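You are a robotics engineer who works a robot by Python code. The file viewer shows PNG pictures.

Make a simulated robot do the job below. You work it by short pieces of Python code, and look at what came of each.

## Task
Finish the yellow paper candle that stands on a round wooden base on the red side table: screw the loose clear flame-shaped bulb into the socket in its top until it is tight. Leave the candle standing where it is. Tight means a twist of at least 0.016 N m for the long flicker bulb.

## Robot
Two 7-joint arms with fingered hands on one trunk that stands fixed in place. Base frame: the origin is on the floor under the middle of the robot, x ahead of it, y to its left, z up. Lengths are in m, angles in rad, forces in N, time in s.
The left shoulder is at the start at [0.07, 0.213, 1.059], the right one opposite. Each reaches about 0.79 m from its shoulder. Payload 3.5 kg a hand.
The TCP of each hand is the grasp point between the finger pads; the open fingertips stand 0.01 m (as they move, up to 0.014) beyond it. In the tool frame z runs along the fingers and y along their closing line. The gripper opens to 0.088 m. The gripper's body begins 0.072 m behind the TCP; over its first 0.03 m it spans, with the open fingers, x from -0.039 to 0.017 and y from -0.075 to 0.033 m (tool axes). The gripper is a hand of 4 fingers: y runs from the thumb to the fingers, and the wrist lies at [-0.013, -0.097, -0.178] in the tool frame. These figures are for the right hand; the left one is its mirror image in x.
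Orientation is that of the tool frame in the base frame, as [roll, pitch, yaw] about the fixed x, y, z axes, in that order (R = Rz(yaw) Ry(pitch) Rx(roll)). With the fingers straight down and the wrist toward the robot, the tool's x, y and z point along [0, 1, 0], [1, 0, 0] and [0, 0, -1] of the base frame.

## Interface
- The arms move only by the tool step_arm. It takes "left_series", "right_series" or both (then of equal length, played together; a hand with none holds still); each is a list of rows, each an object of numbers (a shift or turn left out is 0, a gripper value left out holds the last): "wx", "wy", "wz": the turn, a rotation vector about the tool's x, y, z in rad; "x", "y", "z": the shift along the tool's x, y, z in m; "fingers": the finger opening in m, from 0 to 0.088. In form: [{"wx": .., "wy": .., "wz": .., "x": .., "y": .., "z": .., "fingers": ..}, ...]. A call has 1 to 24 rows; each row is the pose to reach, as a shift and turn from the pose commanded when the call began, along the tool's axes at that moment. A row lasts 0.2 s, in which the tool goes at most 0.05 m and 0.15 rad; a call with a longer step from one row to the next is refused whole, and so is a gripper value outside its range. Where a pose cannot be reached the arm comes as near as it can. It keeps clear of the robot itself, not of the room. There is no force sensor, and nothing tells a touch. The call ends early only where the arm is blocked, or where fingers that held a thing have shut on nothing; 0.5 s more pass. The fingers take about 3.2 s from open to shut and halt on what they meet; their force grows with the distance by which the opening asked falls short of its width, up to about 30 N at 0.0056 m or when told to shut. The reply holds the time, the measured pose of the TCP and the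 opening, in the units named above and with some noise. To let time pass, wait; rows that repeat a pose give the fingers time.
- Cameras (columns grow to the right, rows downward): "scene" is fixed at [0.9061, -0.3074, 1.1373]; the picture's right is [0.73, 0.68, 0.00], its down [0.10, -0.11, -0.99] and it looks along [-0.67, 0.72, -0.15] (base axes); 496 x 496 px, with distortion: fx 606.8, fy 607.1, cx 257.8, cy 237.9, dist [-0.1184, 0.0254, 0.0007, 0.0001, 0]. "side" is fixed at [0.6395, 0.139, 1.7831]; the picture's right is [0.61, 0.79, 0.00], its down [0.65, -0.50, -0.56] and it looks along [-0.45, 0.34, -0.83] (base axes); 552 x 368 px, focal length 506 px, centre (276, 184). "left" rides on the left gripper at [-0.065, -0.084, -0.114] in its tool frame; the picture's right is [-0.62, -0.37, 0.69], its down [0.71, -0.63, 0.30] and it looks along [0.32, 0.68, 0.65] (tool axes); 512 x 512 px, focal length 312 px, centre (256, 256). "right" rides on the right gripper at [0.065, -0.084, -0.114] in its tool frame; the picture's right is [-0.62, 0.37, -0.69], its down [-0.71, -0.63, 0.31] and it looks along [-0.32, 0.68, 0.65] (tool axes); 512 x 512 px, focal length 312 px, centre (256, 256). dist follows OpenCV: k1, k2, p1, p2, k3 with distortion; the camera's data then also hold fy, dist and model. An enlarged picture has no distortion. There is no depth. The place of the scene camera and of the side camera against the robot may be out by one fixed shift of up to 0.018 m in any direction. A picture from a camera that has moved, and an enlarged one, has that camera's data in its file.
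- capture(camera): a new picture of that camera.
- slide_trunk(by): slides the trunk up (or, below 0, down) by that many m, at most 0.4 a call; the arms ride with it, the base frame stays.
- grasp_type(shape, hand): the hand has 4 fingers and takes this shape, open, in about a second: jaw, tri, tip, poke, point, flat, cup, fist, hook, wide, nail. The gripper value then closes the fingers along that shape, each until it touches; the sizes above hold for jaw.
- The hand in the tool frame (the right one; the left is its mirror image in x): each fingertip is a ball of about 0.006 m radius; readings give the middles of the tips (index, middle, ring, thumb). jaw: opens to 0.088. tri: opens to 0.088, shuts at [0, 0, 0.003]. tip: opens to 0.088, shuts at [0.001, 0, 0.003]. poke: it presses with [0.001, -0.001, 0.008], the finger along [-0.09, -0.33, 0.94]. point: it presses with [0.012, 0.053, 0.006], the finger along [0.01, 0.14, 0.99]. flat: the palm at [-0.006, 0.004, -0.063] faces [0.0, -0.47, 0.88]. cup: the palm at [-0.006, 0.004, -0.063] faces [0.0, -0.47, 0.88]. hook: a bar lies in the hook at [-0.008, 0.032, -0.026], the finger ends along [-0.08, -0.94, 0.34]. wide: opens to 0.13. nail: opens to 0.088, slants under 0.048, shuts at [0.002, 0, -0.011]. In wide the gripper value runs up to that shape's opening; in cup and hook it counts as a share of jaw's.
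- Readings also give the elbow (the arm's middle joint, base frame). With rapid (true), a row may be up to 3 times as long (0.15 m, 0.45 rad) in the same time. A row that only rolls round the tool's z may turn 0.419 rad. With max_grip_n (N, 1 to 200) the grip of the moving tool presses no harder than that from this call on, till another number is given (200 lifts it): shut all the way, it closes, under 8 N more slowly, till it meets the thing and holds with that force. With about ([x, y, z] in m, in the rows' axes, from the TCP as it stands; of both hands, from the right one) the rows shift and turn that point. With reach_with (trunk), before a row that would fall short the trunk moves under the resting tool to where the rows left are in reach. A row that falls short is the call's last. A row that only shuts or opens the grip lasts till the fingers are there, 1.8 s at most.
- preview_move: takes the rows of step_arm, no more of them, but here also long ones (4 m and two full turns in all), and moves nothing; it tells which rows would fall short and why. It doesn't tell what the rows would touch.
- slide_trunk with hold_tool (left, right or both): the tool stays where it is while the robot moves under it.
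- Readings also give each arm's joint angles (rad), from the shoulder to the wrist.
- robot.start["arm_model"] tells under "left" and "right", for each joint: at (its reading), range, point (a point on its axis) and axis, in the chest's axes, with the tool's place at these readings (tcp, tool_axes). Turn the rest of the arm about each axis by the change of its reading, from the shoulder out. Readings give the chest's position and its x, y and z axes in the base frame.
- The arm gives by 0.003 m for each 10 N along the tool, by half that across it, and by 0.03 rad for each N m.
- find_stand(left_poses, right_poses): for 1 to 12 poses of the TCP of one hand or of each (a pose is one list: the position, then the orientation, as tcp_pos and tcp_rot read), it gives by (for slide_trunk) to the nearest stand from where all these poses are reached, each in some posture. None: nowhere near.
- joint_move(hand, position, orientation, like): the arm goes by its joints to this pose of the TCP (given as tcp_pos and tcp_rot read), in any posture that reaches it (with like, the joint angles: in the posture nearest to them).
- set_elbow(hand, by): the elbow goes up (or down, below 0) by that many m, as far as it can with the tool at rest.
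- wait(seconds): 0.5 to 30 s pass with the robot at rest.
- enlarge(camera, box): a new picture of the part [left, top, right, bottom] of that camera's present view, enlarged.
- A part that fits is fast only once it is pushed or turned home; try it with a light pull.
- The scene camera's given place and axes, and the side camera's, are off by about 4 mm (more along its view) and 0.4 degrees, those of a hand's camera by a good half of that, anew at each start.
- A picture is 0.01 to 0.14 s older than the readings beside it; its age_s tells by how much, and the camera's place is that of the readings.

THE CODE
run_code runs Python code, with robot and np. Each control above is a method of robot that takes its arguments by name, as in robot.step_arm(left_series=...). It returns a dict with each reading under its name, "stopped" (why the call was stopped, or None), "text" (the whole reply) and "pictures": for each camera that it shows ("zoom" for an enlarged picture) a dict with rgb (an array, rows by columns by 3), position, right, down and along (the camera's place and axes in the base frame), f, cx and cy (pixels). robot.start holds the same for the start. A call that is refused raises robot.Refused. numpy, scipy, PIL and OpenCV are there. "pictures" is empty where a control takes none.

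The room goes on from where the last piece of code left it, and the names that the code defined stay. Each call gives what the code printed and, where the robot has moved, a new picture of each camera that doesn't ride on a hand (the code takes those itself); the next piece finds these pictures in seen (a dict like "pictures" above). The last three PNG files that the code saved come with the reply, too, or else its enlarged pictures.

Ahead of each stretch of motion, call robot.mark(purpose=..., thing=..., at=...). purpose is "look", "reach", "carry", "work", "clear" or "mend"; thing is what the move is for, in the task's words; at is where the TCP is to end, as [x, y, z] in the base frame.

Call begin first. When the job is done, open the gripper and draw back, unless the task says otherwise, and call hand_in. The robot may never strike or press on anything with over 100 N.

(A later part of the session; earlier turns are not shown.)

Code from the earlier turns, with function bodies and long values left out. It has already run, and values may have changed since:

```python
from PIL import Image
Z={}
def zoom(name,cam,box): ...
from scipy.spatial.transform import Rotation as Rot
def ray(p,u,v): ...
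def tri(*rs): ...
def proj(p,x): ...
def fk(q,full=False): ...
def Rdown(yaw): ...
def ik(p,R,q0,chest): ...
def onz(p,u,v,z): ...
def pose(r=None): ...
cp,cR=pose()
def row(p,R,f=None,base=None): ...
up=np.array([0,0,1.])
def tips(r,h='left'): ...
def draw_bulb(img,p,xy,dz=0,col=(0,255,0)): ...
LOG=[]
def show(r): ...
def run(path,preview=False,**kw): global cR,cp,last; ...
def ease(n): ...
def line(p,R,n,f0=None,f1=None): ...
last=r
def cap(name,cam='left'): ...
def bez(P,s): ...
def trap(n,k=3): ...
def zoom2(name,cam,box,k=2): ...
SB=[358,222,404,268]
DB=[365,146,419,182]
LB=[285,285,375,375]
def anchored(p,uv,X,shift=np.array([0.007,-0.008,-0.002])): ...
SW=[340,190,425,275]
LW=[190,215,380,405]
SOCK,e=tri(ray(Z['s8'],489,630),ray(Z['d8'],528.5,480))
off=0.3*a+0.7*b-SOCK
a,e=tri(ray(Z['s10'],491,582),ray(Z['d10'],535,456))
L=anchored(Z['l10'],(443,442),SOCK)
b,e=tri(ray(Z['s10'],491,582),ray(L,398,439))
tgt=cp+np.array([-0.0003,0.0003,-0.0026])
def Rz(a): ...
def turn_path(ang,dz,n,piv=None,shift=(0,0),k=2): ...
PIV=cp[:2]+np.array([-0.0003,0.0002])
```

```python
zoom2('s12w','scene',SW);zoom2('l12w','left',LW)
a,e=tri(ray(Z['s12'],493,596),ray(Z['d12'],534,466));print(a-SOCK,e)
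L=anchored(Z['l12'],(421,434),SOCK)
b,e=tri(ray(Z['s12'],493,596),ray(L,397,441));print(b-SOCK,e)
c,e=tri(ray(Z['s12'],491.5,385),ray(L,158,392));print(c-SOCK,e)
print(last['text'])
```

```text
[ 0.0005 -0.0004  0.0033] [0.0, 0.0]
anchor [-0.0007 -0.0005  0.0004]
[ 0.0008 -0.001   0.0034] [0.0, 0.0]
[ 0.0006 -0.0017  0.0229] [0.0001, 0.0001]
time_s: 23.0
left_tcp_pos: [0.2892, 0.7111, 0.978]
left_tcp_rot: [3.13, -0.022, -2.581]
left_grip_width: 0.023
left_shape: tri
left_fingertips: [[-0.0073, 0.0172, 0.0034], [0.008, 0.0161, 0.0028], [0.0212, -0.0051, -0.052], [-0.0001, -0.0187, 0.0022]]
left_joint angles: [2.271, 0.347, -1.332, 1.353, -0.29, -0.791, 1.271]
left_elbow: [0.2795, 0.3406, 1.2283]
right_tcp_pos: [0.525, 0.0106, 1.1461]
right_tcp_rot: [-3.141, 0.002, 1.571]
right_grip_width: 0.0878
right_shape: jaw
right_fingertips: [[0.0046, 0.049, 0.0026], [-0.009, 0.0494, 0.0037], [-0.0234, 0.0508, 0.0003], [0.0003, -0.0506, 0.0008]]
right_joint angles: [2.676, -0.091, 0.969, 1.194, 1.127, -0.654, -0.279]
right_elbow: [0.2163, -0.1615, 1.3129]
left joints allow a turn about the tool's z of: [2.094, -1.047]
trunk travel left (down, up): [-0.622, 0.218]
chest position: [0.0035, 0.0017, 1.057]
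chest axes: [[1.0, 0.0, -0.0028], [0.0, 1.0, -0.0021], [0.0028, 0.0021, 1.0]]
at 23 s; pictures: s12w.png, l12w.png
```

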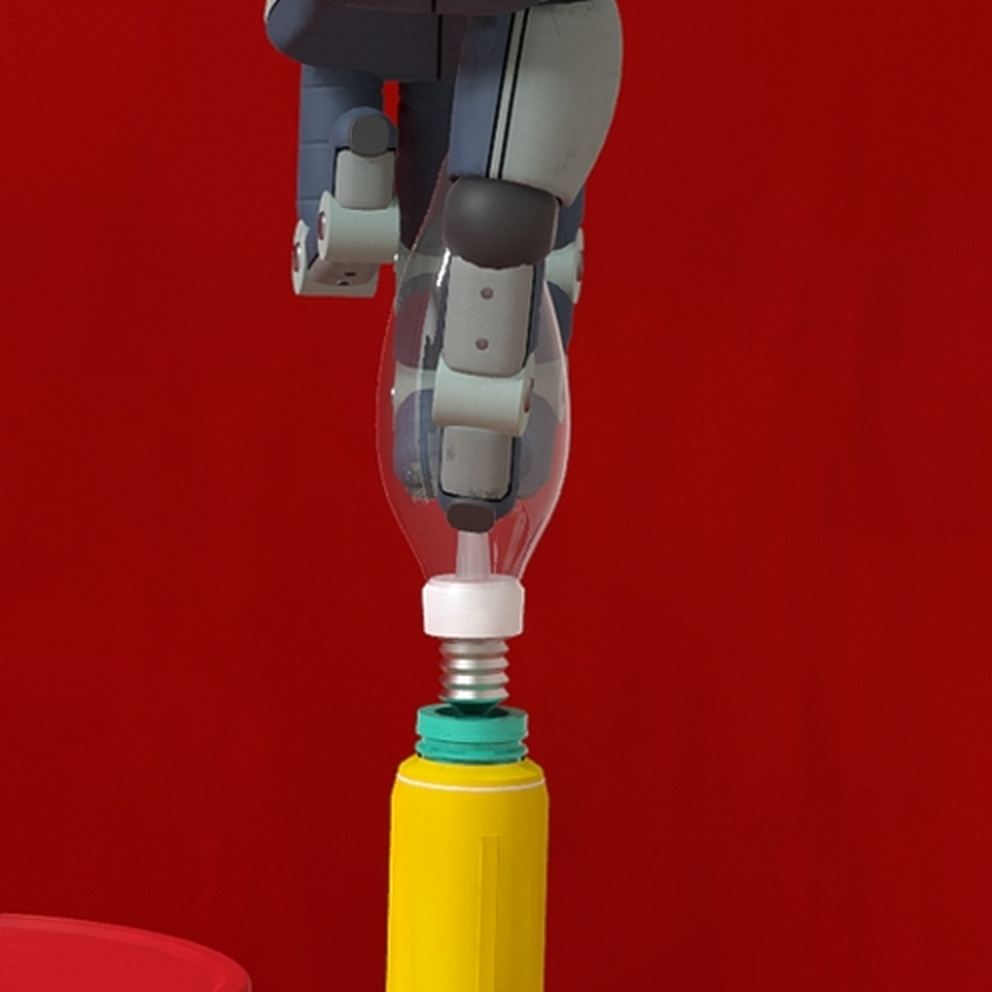

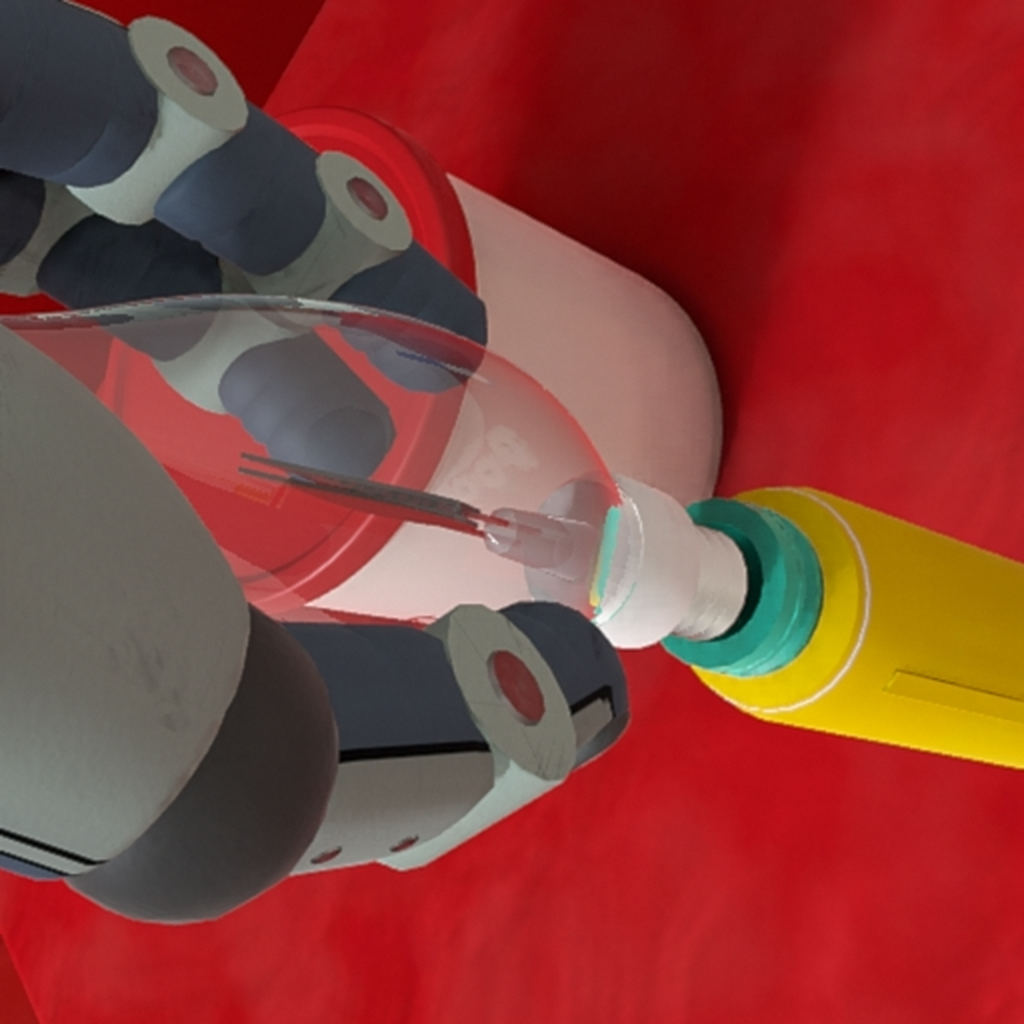

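```python
def edges(p,v0,v1,thr=0.5,u0=300,u1=700):
    g=p['rgb'][v0:v1,u0:u1,1].astype(float).mean(0)
    bg=np.median(np.r_[g[:8],g[-8:]]);idx=np.where(g>bg+40)[0];l,r=idx[0],idx[-1]
    tl=bg+(g[l+5]-bg)*thr;tr=bg+(g[r-5]-bg)*thr
    i=l-6
    while g[i+1]<tl:i+=1
    ul=i+(tl-g[i])/(g[i+1]-g[i])
    j=r+6
    while g[j-1]<tr:j-=1
    ur=j-(tr-g[j])/(g[j-1]-g[j])
    return round(u0+(ul+ur)/2+.5,1),round(ur-ul,1)
for n,vt in (('s5',438),('s6',592),('s7',583),('s8',560),('s9',571),('s10',582),('s11',595),('s12',596)):
    p=Z[n];print(n,'collar hi',edges(p,vt-185,vt-165),'lo',edges(p,vt-145,vt-125),'sock',edges(p,635,655),'tube',edges(p,900,980))
ims=[Image.fromarray(Z[n]['rgb'][470:700,370:610]).resize((720,690),Image.LANCZOS) for n in ('s6','s10','s11','s12')]
W=Image.new('RGB',(1440,1380))
for i,m in enumerate(ims):W.paste(m,((i%2)*720,(i//2)*690))
W.save('o1.png')
```

```text
s5 collar hi (np.float64(498.4), np.float64(187.5)) lo (np.float64(497.0), np.float64(182.6)) sock (np.float64(487.8), np.float64(203.2)) tube (np.float64(480.2), np.float64(291.0))
s6 collar hi (np.float64(504.6), np.float64(187.7)) lo (np.float64(503.4), np.float64(182.6)) sock (np.float64(488.0), np.float64(203.0)) tube (np.float64(480.3), np.float64(290.9))
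s7 collar hi (np.float64(501.5), np.float64(187.9)) lo (np.float64(501.0), np.float64(182.9)) sock (np.float64(489.4), np.float64(203.3)) tube (np.float64(481.1), np.float64(291.0))
s8 collar hi (np.float64(497.4), np.float64(188.4)) lo (np.float64(495.9), np.float64(184.0)) sock (np.float64(489.4), np.float64(203.4)) tube (np.float64(481.1), np.float64(291.0))
s9 collar hi (np.float64(497.6), np.float64(188.3)) lo (np.float64(496.4), np.float64(183.7)) sock (np.float64(489.4), np.float64(203.4)) tube (np.float64(481.1), np.float64(291.0))
s10 collar hi (np.float64(495.9), np.float64(187.5)) lo (np.float64(494.6), np.float64(182.9)) sock (np.float64(489.4), np.float64(203.4)) tube (np.float64(481.1), np.float64(291.0))
s11 collar hi (np.float64(494.4), np.float64(187.9)) lo (np.float64(494.2), np.float64(182.7)) sock (np.float64(489.5), np.float64(203.5)) tube (np.float64(481.3), np.float64(291.1))
s12 collar hi (np.float64(492.0), np.float64(187.4)) lo (np.float64(491.9), np.float64(182.5)) sock (np.float64(489.7), np.float64(203.7)) tube (np.float64(481.5), np.float64(291.4))
at 23 s; pictures: o1.png
```

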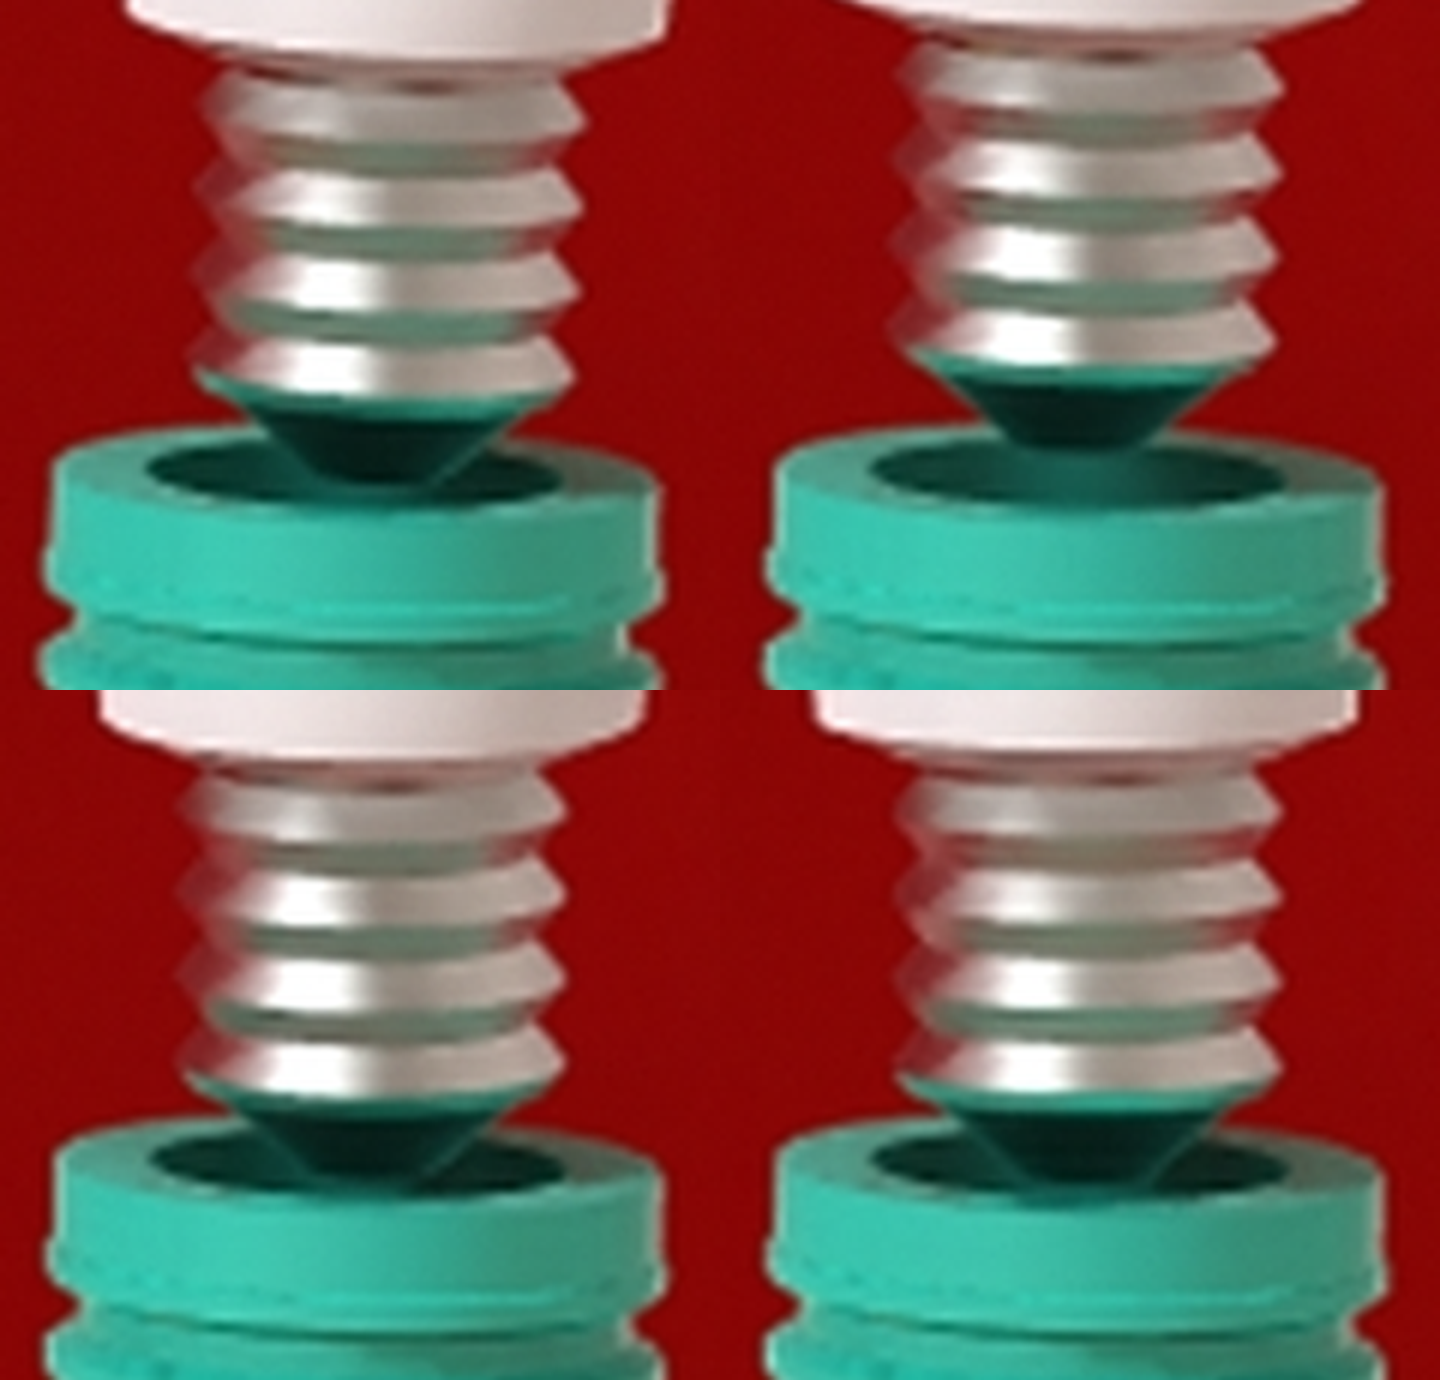

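```python
for r_ in LOG[-7:]:print(r_['chest position'],r_['chest axes'][2],r_['right_tcp_pos'])
r=run(turn_path(0.5,-0.0002,7,None,shift=(-0.0007,0.0011)))
zoom2('s13','scene',SB);zoom2('d13','side',DB);zoom2('l13','left',LB)
```

```text
[0.0037, 0.0026, 1.057] [0.0028, 0.0022, 1.0] [0.5249, 0.0104, 1.1461]
[0.0038, 0.0028, 1.057] [0.0029, 0.0024, 1.0] [0.5251, 0.0106, 1.1462]
[0.0037, 0.0025, 1.057] [0.0028, 0.0022, 1.0] [0.5249, 0.0103, 1.1461]
[0.0037, 0.0026, 1.057] [0.0028, 0.0023, 1.0] [0.525, 0.0104, 1.1461]
[0.0037, 0.0026, 1.057] [0.0028, 0.0023, 1.0] [0.525, 0.0104, 1.1461]
[0.0034, 0.0013, 1.0568] [0.0027, 0.0017, 1.0] [0.5248, 0.0098, 1.1462]
[0.0035, 0.0017, 1.057] [0.0028, 0.0021, 1.0] [0.525, 0.0106, 1.1461]
t 24.8 stopped None pos [0.2879, 0.7122, 0.979] rot [3.133, -0.018, -3.084] w 0.023
 tips [[-0.0065, 0.015, 0.0032], [0.008, 0.0161, 0.0028], [0.0212, -0.0051, -0.052], [0.0006, -0.0188, 0.003]] q [2.332, 0.328, -1.442, 1.52, -0.496, -0.405, 0.859] chest [0.0032, 0.0016, 1.0593]
at 25 s; pictures: scene, side, s13.png, d13.png, l13.png
```

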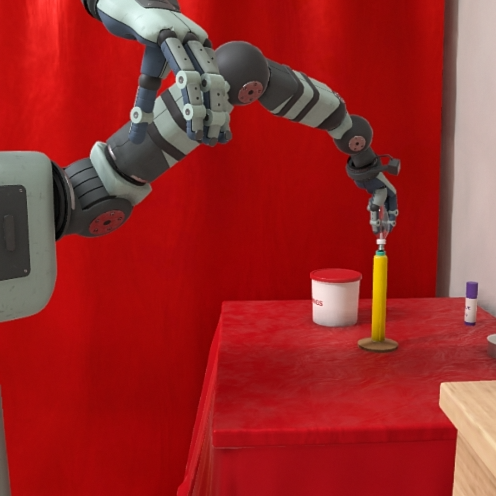

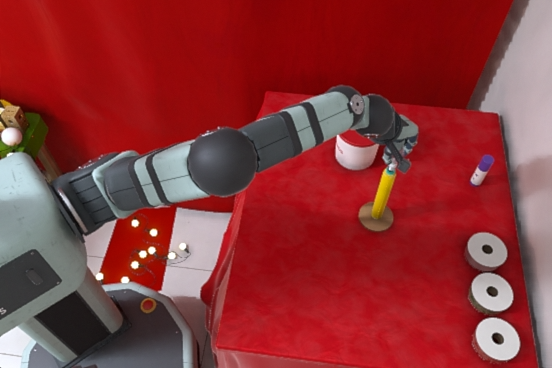

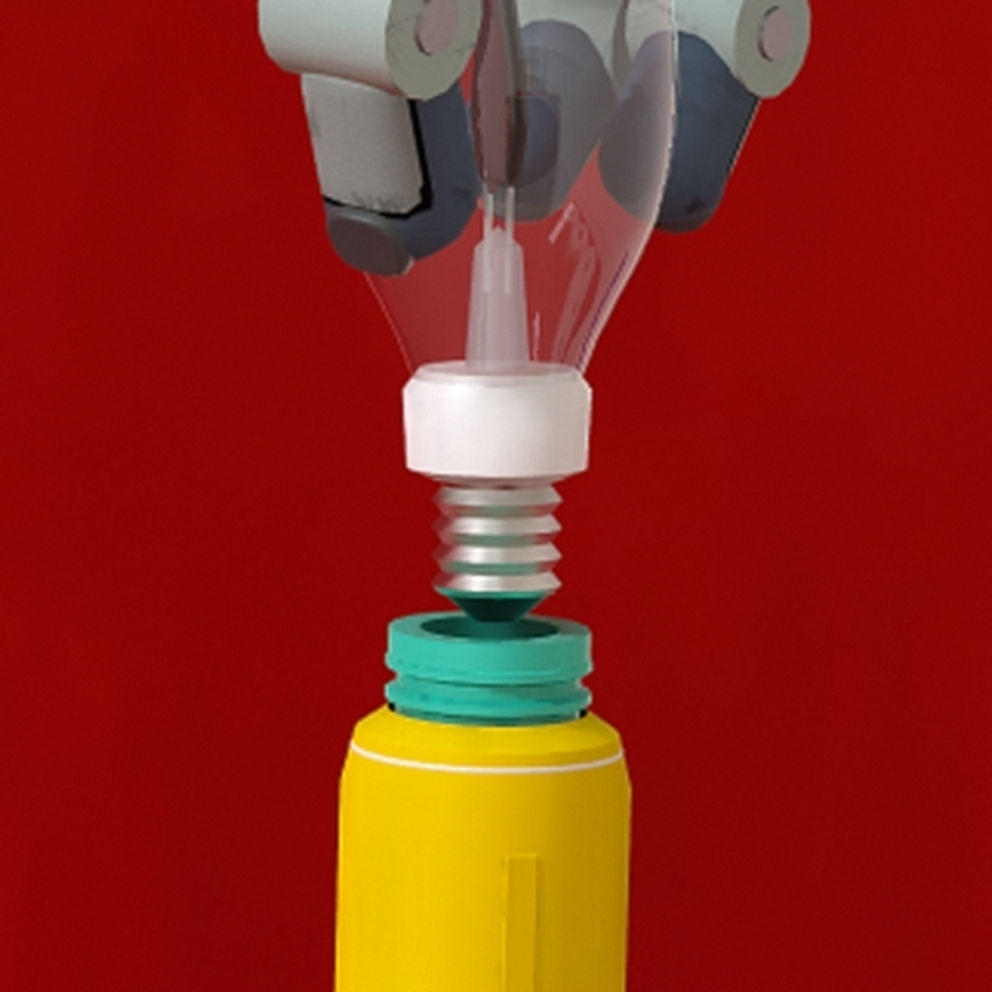

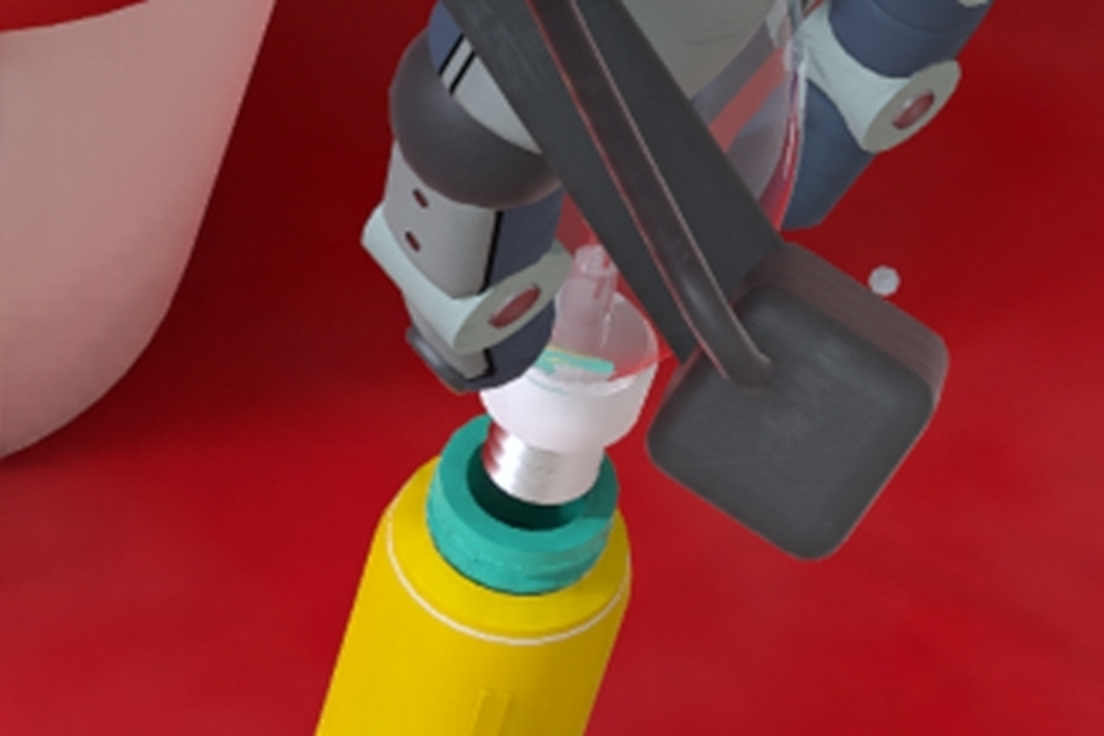

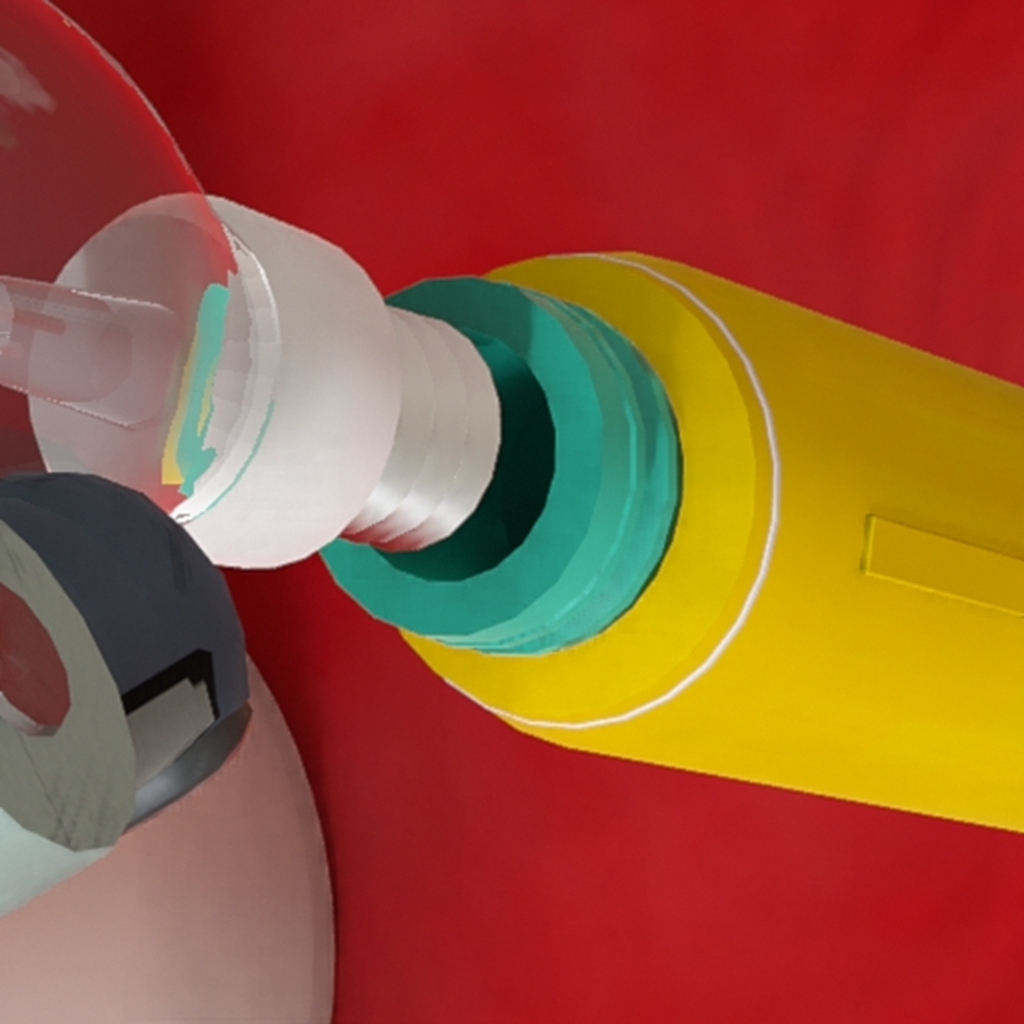

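```python
SOCK,e=tri(ray(Z['s13'],490,630),ray(Z['d13'],529,480));print(SOCK)
def foot3(n,s,d,l,ls):
    L=anchored(Z['l%d'%n],ls,SOCK)
    a,e1=tri(ray(Z['s%d'%n],*s),ray(Z['d%d'%n],*d)) if d else (SOCK*np.nan,0)
    b,e2=tri(ray(Z['s%d'%n],*s),ray(L,*l))
    print('side',((a-SOCK)*1000).round(2),e1,'hand',((b-SOCK)*1000).round(2),e2)
    return (b if d is None else 0.4*a+0.6*b)-SOCK
off=foot3(13,(497.5,584),(541,454),(401,436),(447,457))
foot3(13,(498,373),None,(160,389),(447,457))
tgt=cp+np.array([-off[0],-off[1],-0.0005]);print(tgt-cp)
r=run(line(tgt,cR,2))
zoom2('s14','scene',SB);zoom2('d14','side',DB);zoom2('l14','left',LB)
```

```text
[0.2945 0.7057 0.9312]
anchor [ 0.0003 -0.0003 -0.0003]
side [0.21 0.52 4.23] [0.0001, 0.0001] hand [0.35 0.3  4.28] [0.0, 0.0]
anchor [ 0.0003 -0.0003 -0.0003]
side [nan nan nan] 0 hand [-0.14 -0.23 23.83] [0.0002, 0.0002]
[-0.0003 -0.0004 -0.0005]
t 25.2 stopped None pos [0.2875, 0.7113, 0.977] rot [3.131, -0.019, -3.082] w 0.023
 tips [[-0.0065, 0.015, 0.0032], [0.008, 0.0161, 0.0028], [0.0212, -0.0051, -0.052], [0.0006, -0.0188, 0.003]] q [2.33, 0.328, -1.44, 1.524, -0.494, -0.401, 0.859] chest [0.0033, 0.0014, 1.0593]
at 25 s; pictures: scene, side, s14.png, d14.png, l14.png
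```

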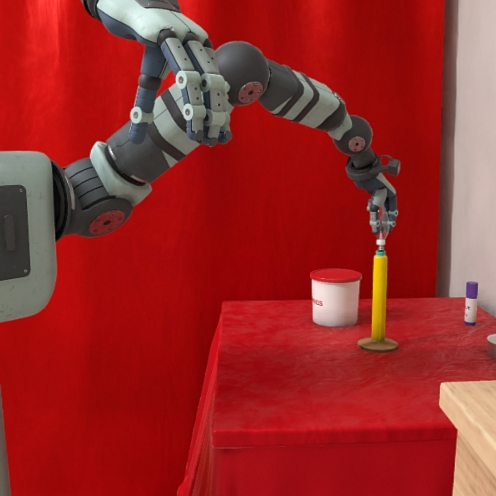

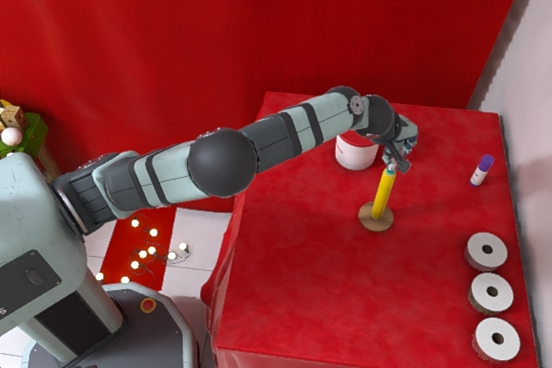

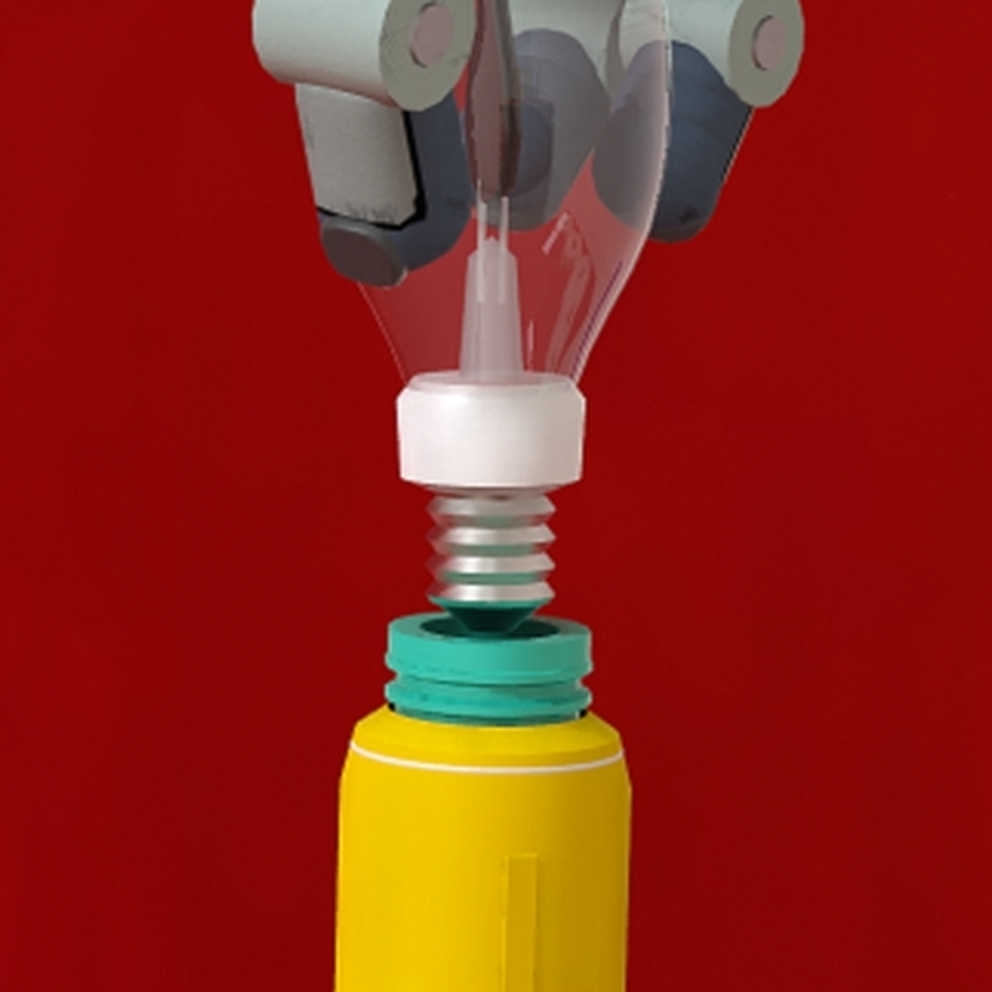

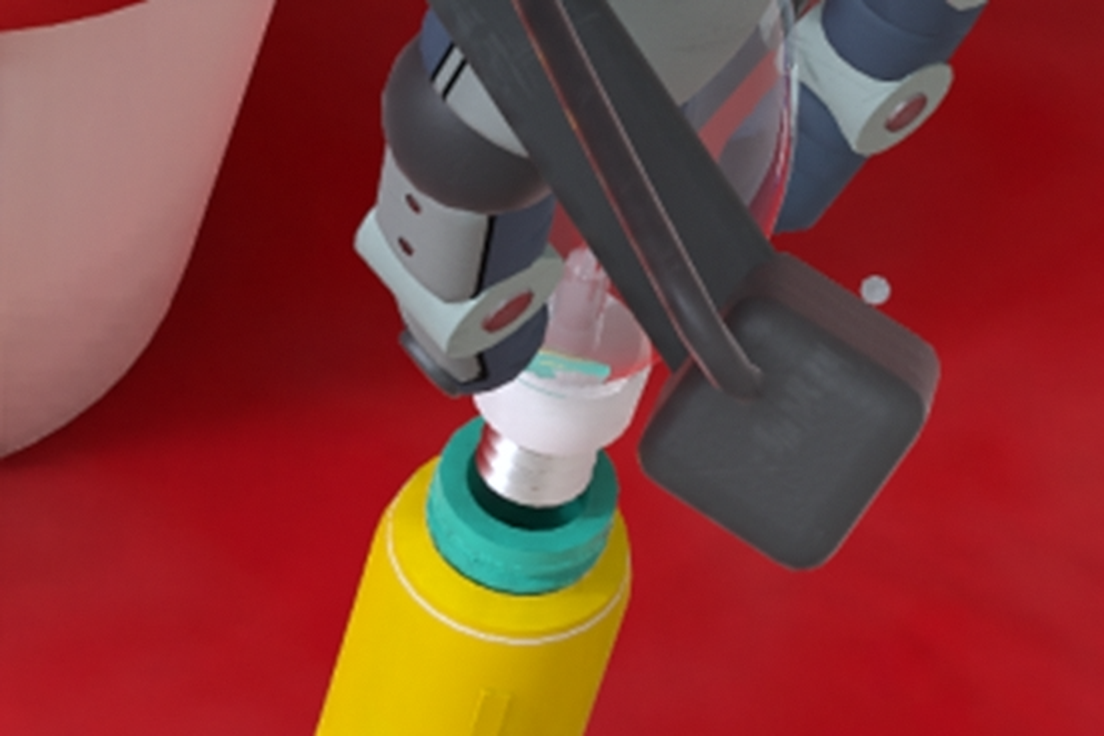

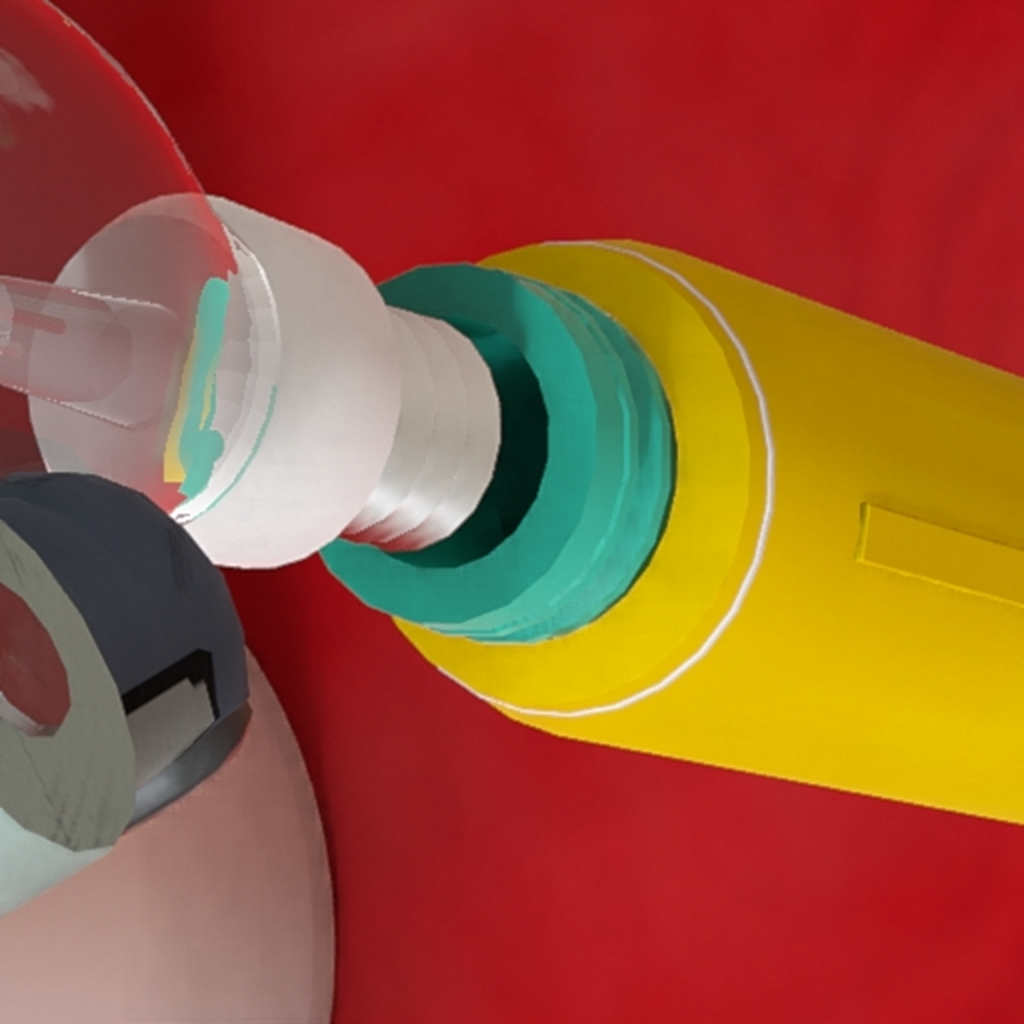

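```python
off=foot3(14,(491,594),(535,456),(401,436),(441,444))
tgt=cp+np.array([-off[0]-0.00005,-off[1]-0.00005,-0.0012]);print(tgt-cp)
r=run([(tgt+up*.001,cR,None),(tgt+up*.0005,cR,None),(tgt,cR,None)])
zoom2('s15','scene',SB);zoom2('d15','side',DB);zoom2('l15','left',LB)
```

```text
anchor [-0.0004  0.0002  0.0003]
side [-0.41  0.52  3.23] [0.0, 0.0] hand [-0.14  0.03  3.33] [0.0001, 0.0001]
[ 0.0002 -0.0003 -0.0012]
t 25.9 stopped None pos [0.2875, 0.7132, 0.9765] rot [3.131, -0.019, -3.082] w 0.023
 tips [[-0.0065, 0.015, 0.0032], [0.008, 0.0161, 0.0028], [0.0212, -0.0051, -0.052], [0.0006, -0.0188, 0.003]] q [2.328, 0.328, -1.44, 1.527, -0.494, -0.398, 0.859] chest [0.0033, 0.0014, 1.0593]
at 26 s; pictures: scene, side, s15.png, d15.png, l15.png
```

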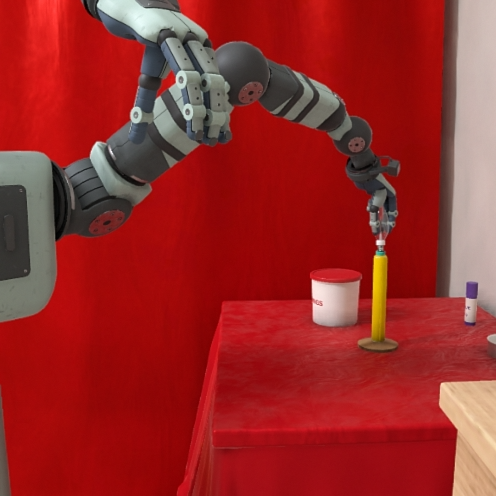

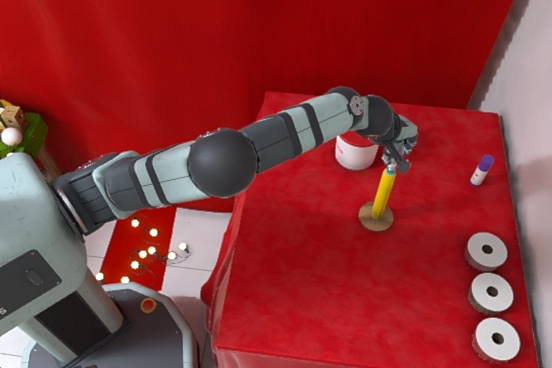

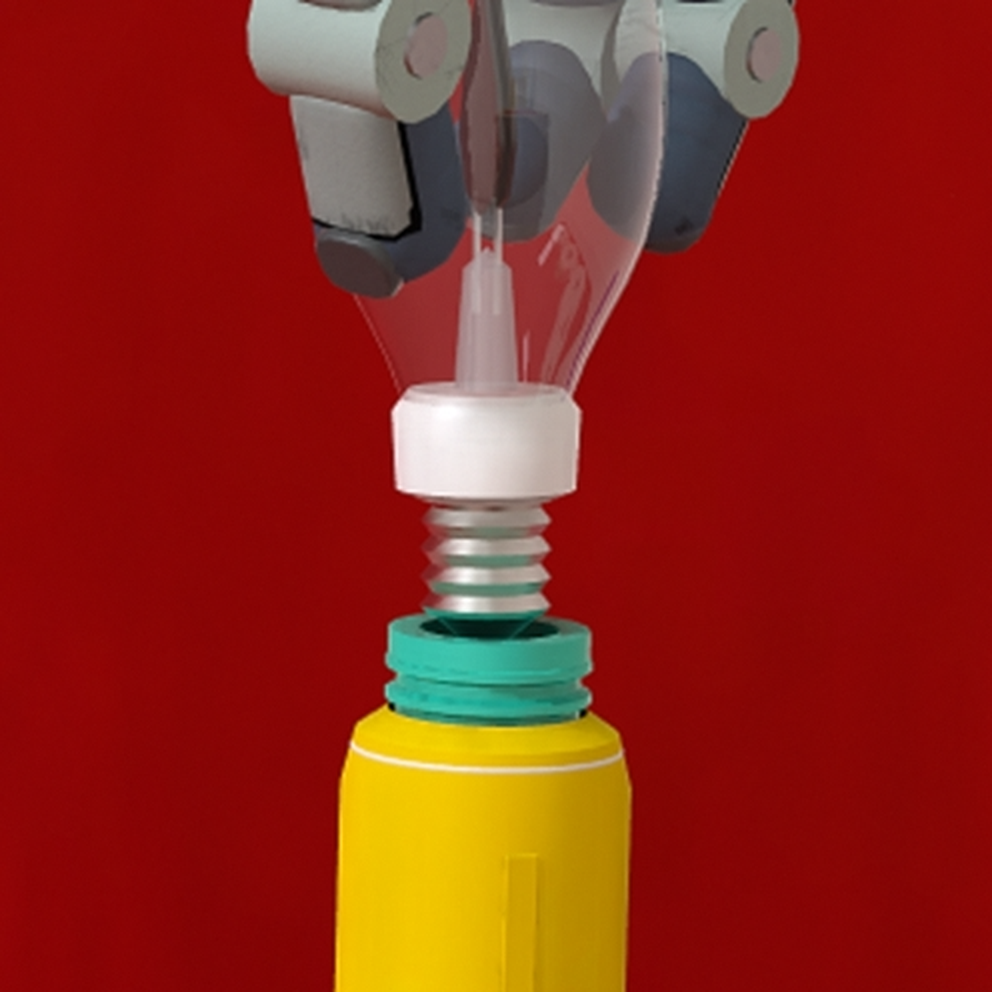

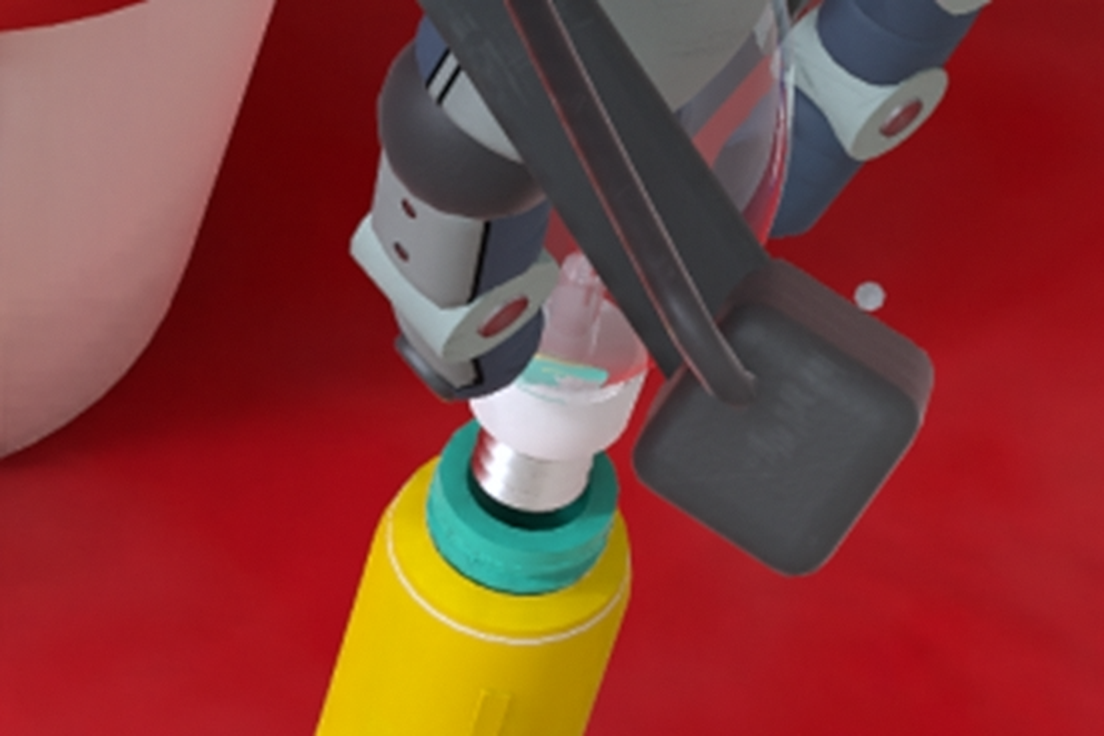

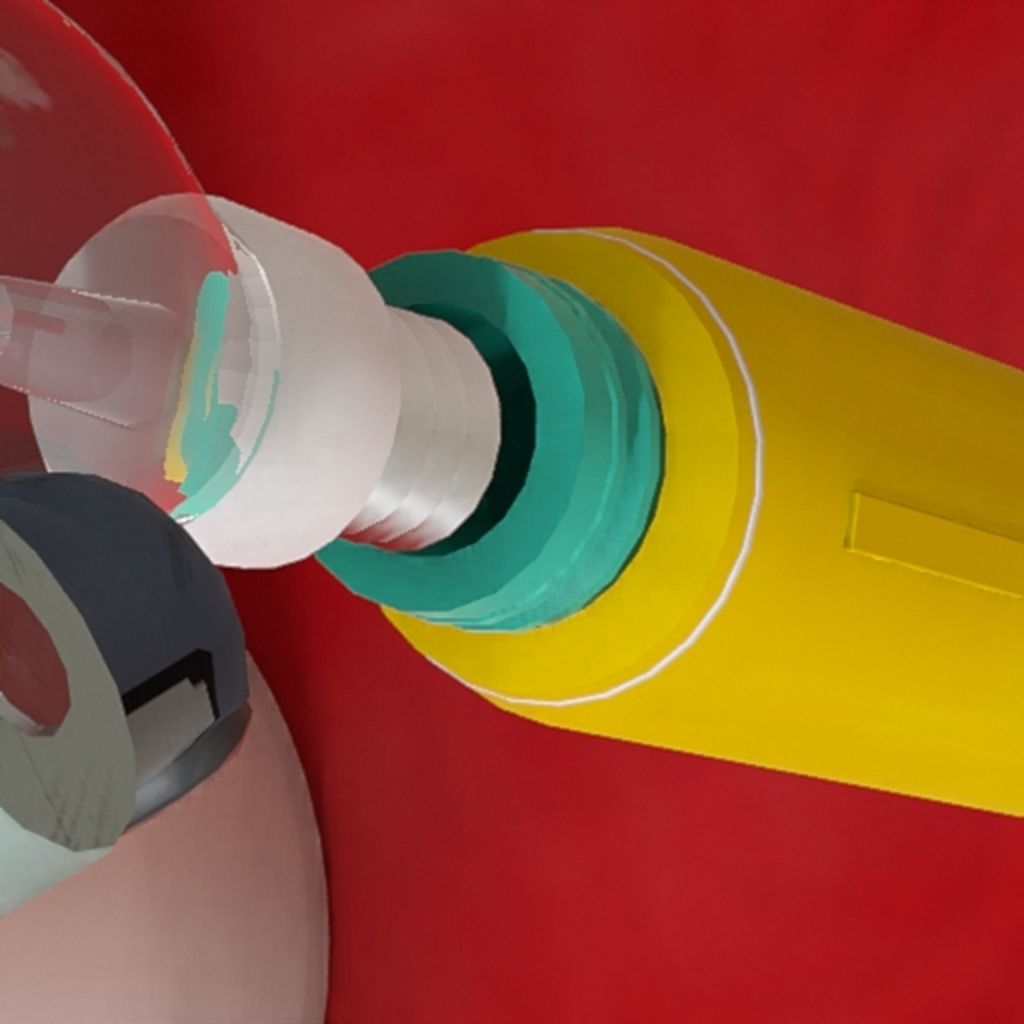

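```python
tgt=cp+np.array([0.0005,0.0003,-0.003])
r=run(line(tgt,cR,4))
zoom2('s16','scene',SB);zoom2('d16','side',DB);zoom2('l16','left',LB)
```

```text
t 27.0 stopped None pos [0.2883, 0.7113, 0.9734] rot [3.129, -0.019, -3.082] w 0.0227
 tips [[-0.0065, 0.015, 0.0032], [0.008, 0.0161, 0.0028], [0.0212, -0.0051, -0.052], [0.0006, -0.0188, 0.003]] q [2.323, 0.328, -1.433, 1.534, -0.489, -0.389, 0.86] chest [0.0033, 0.0011, 1.0594]
at 27 s; pictures: scene, side, s16.png, d16.png, l16.png
```

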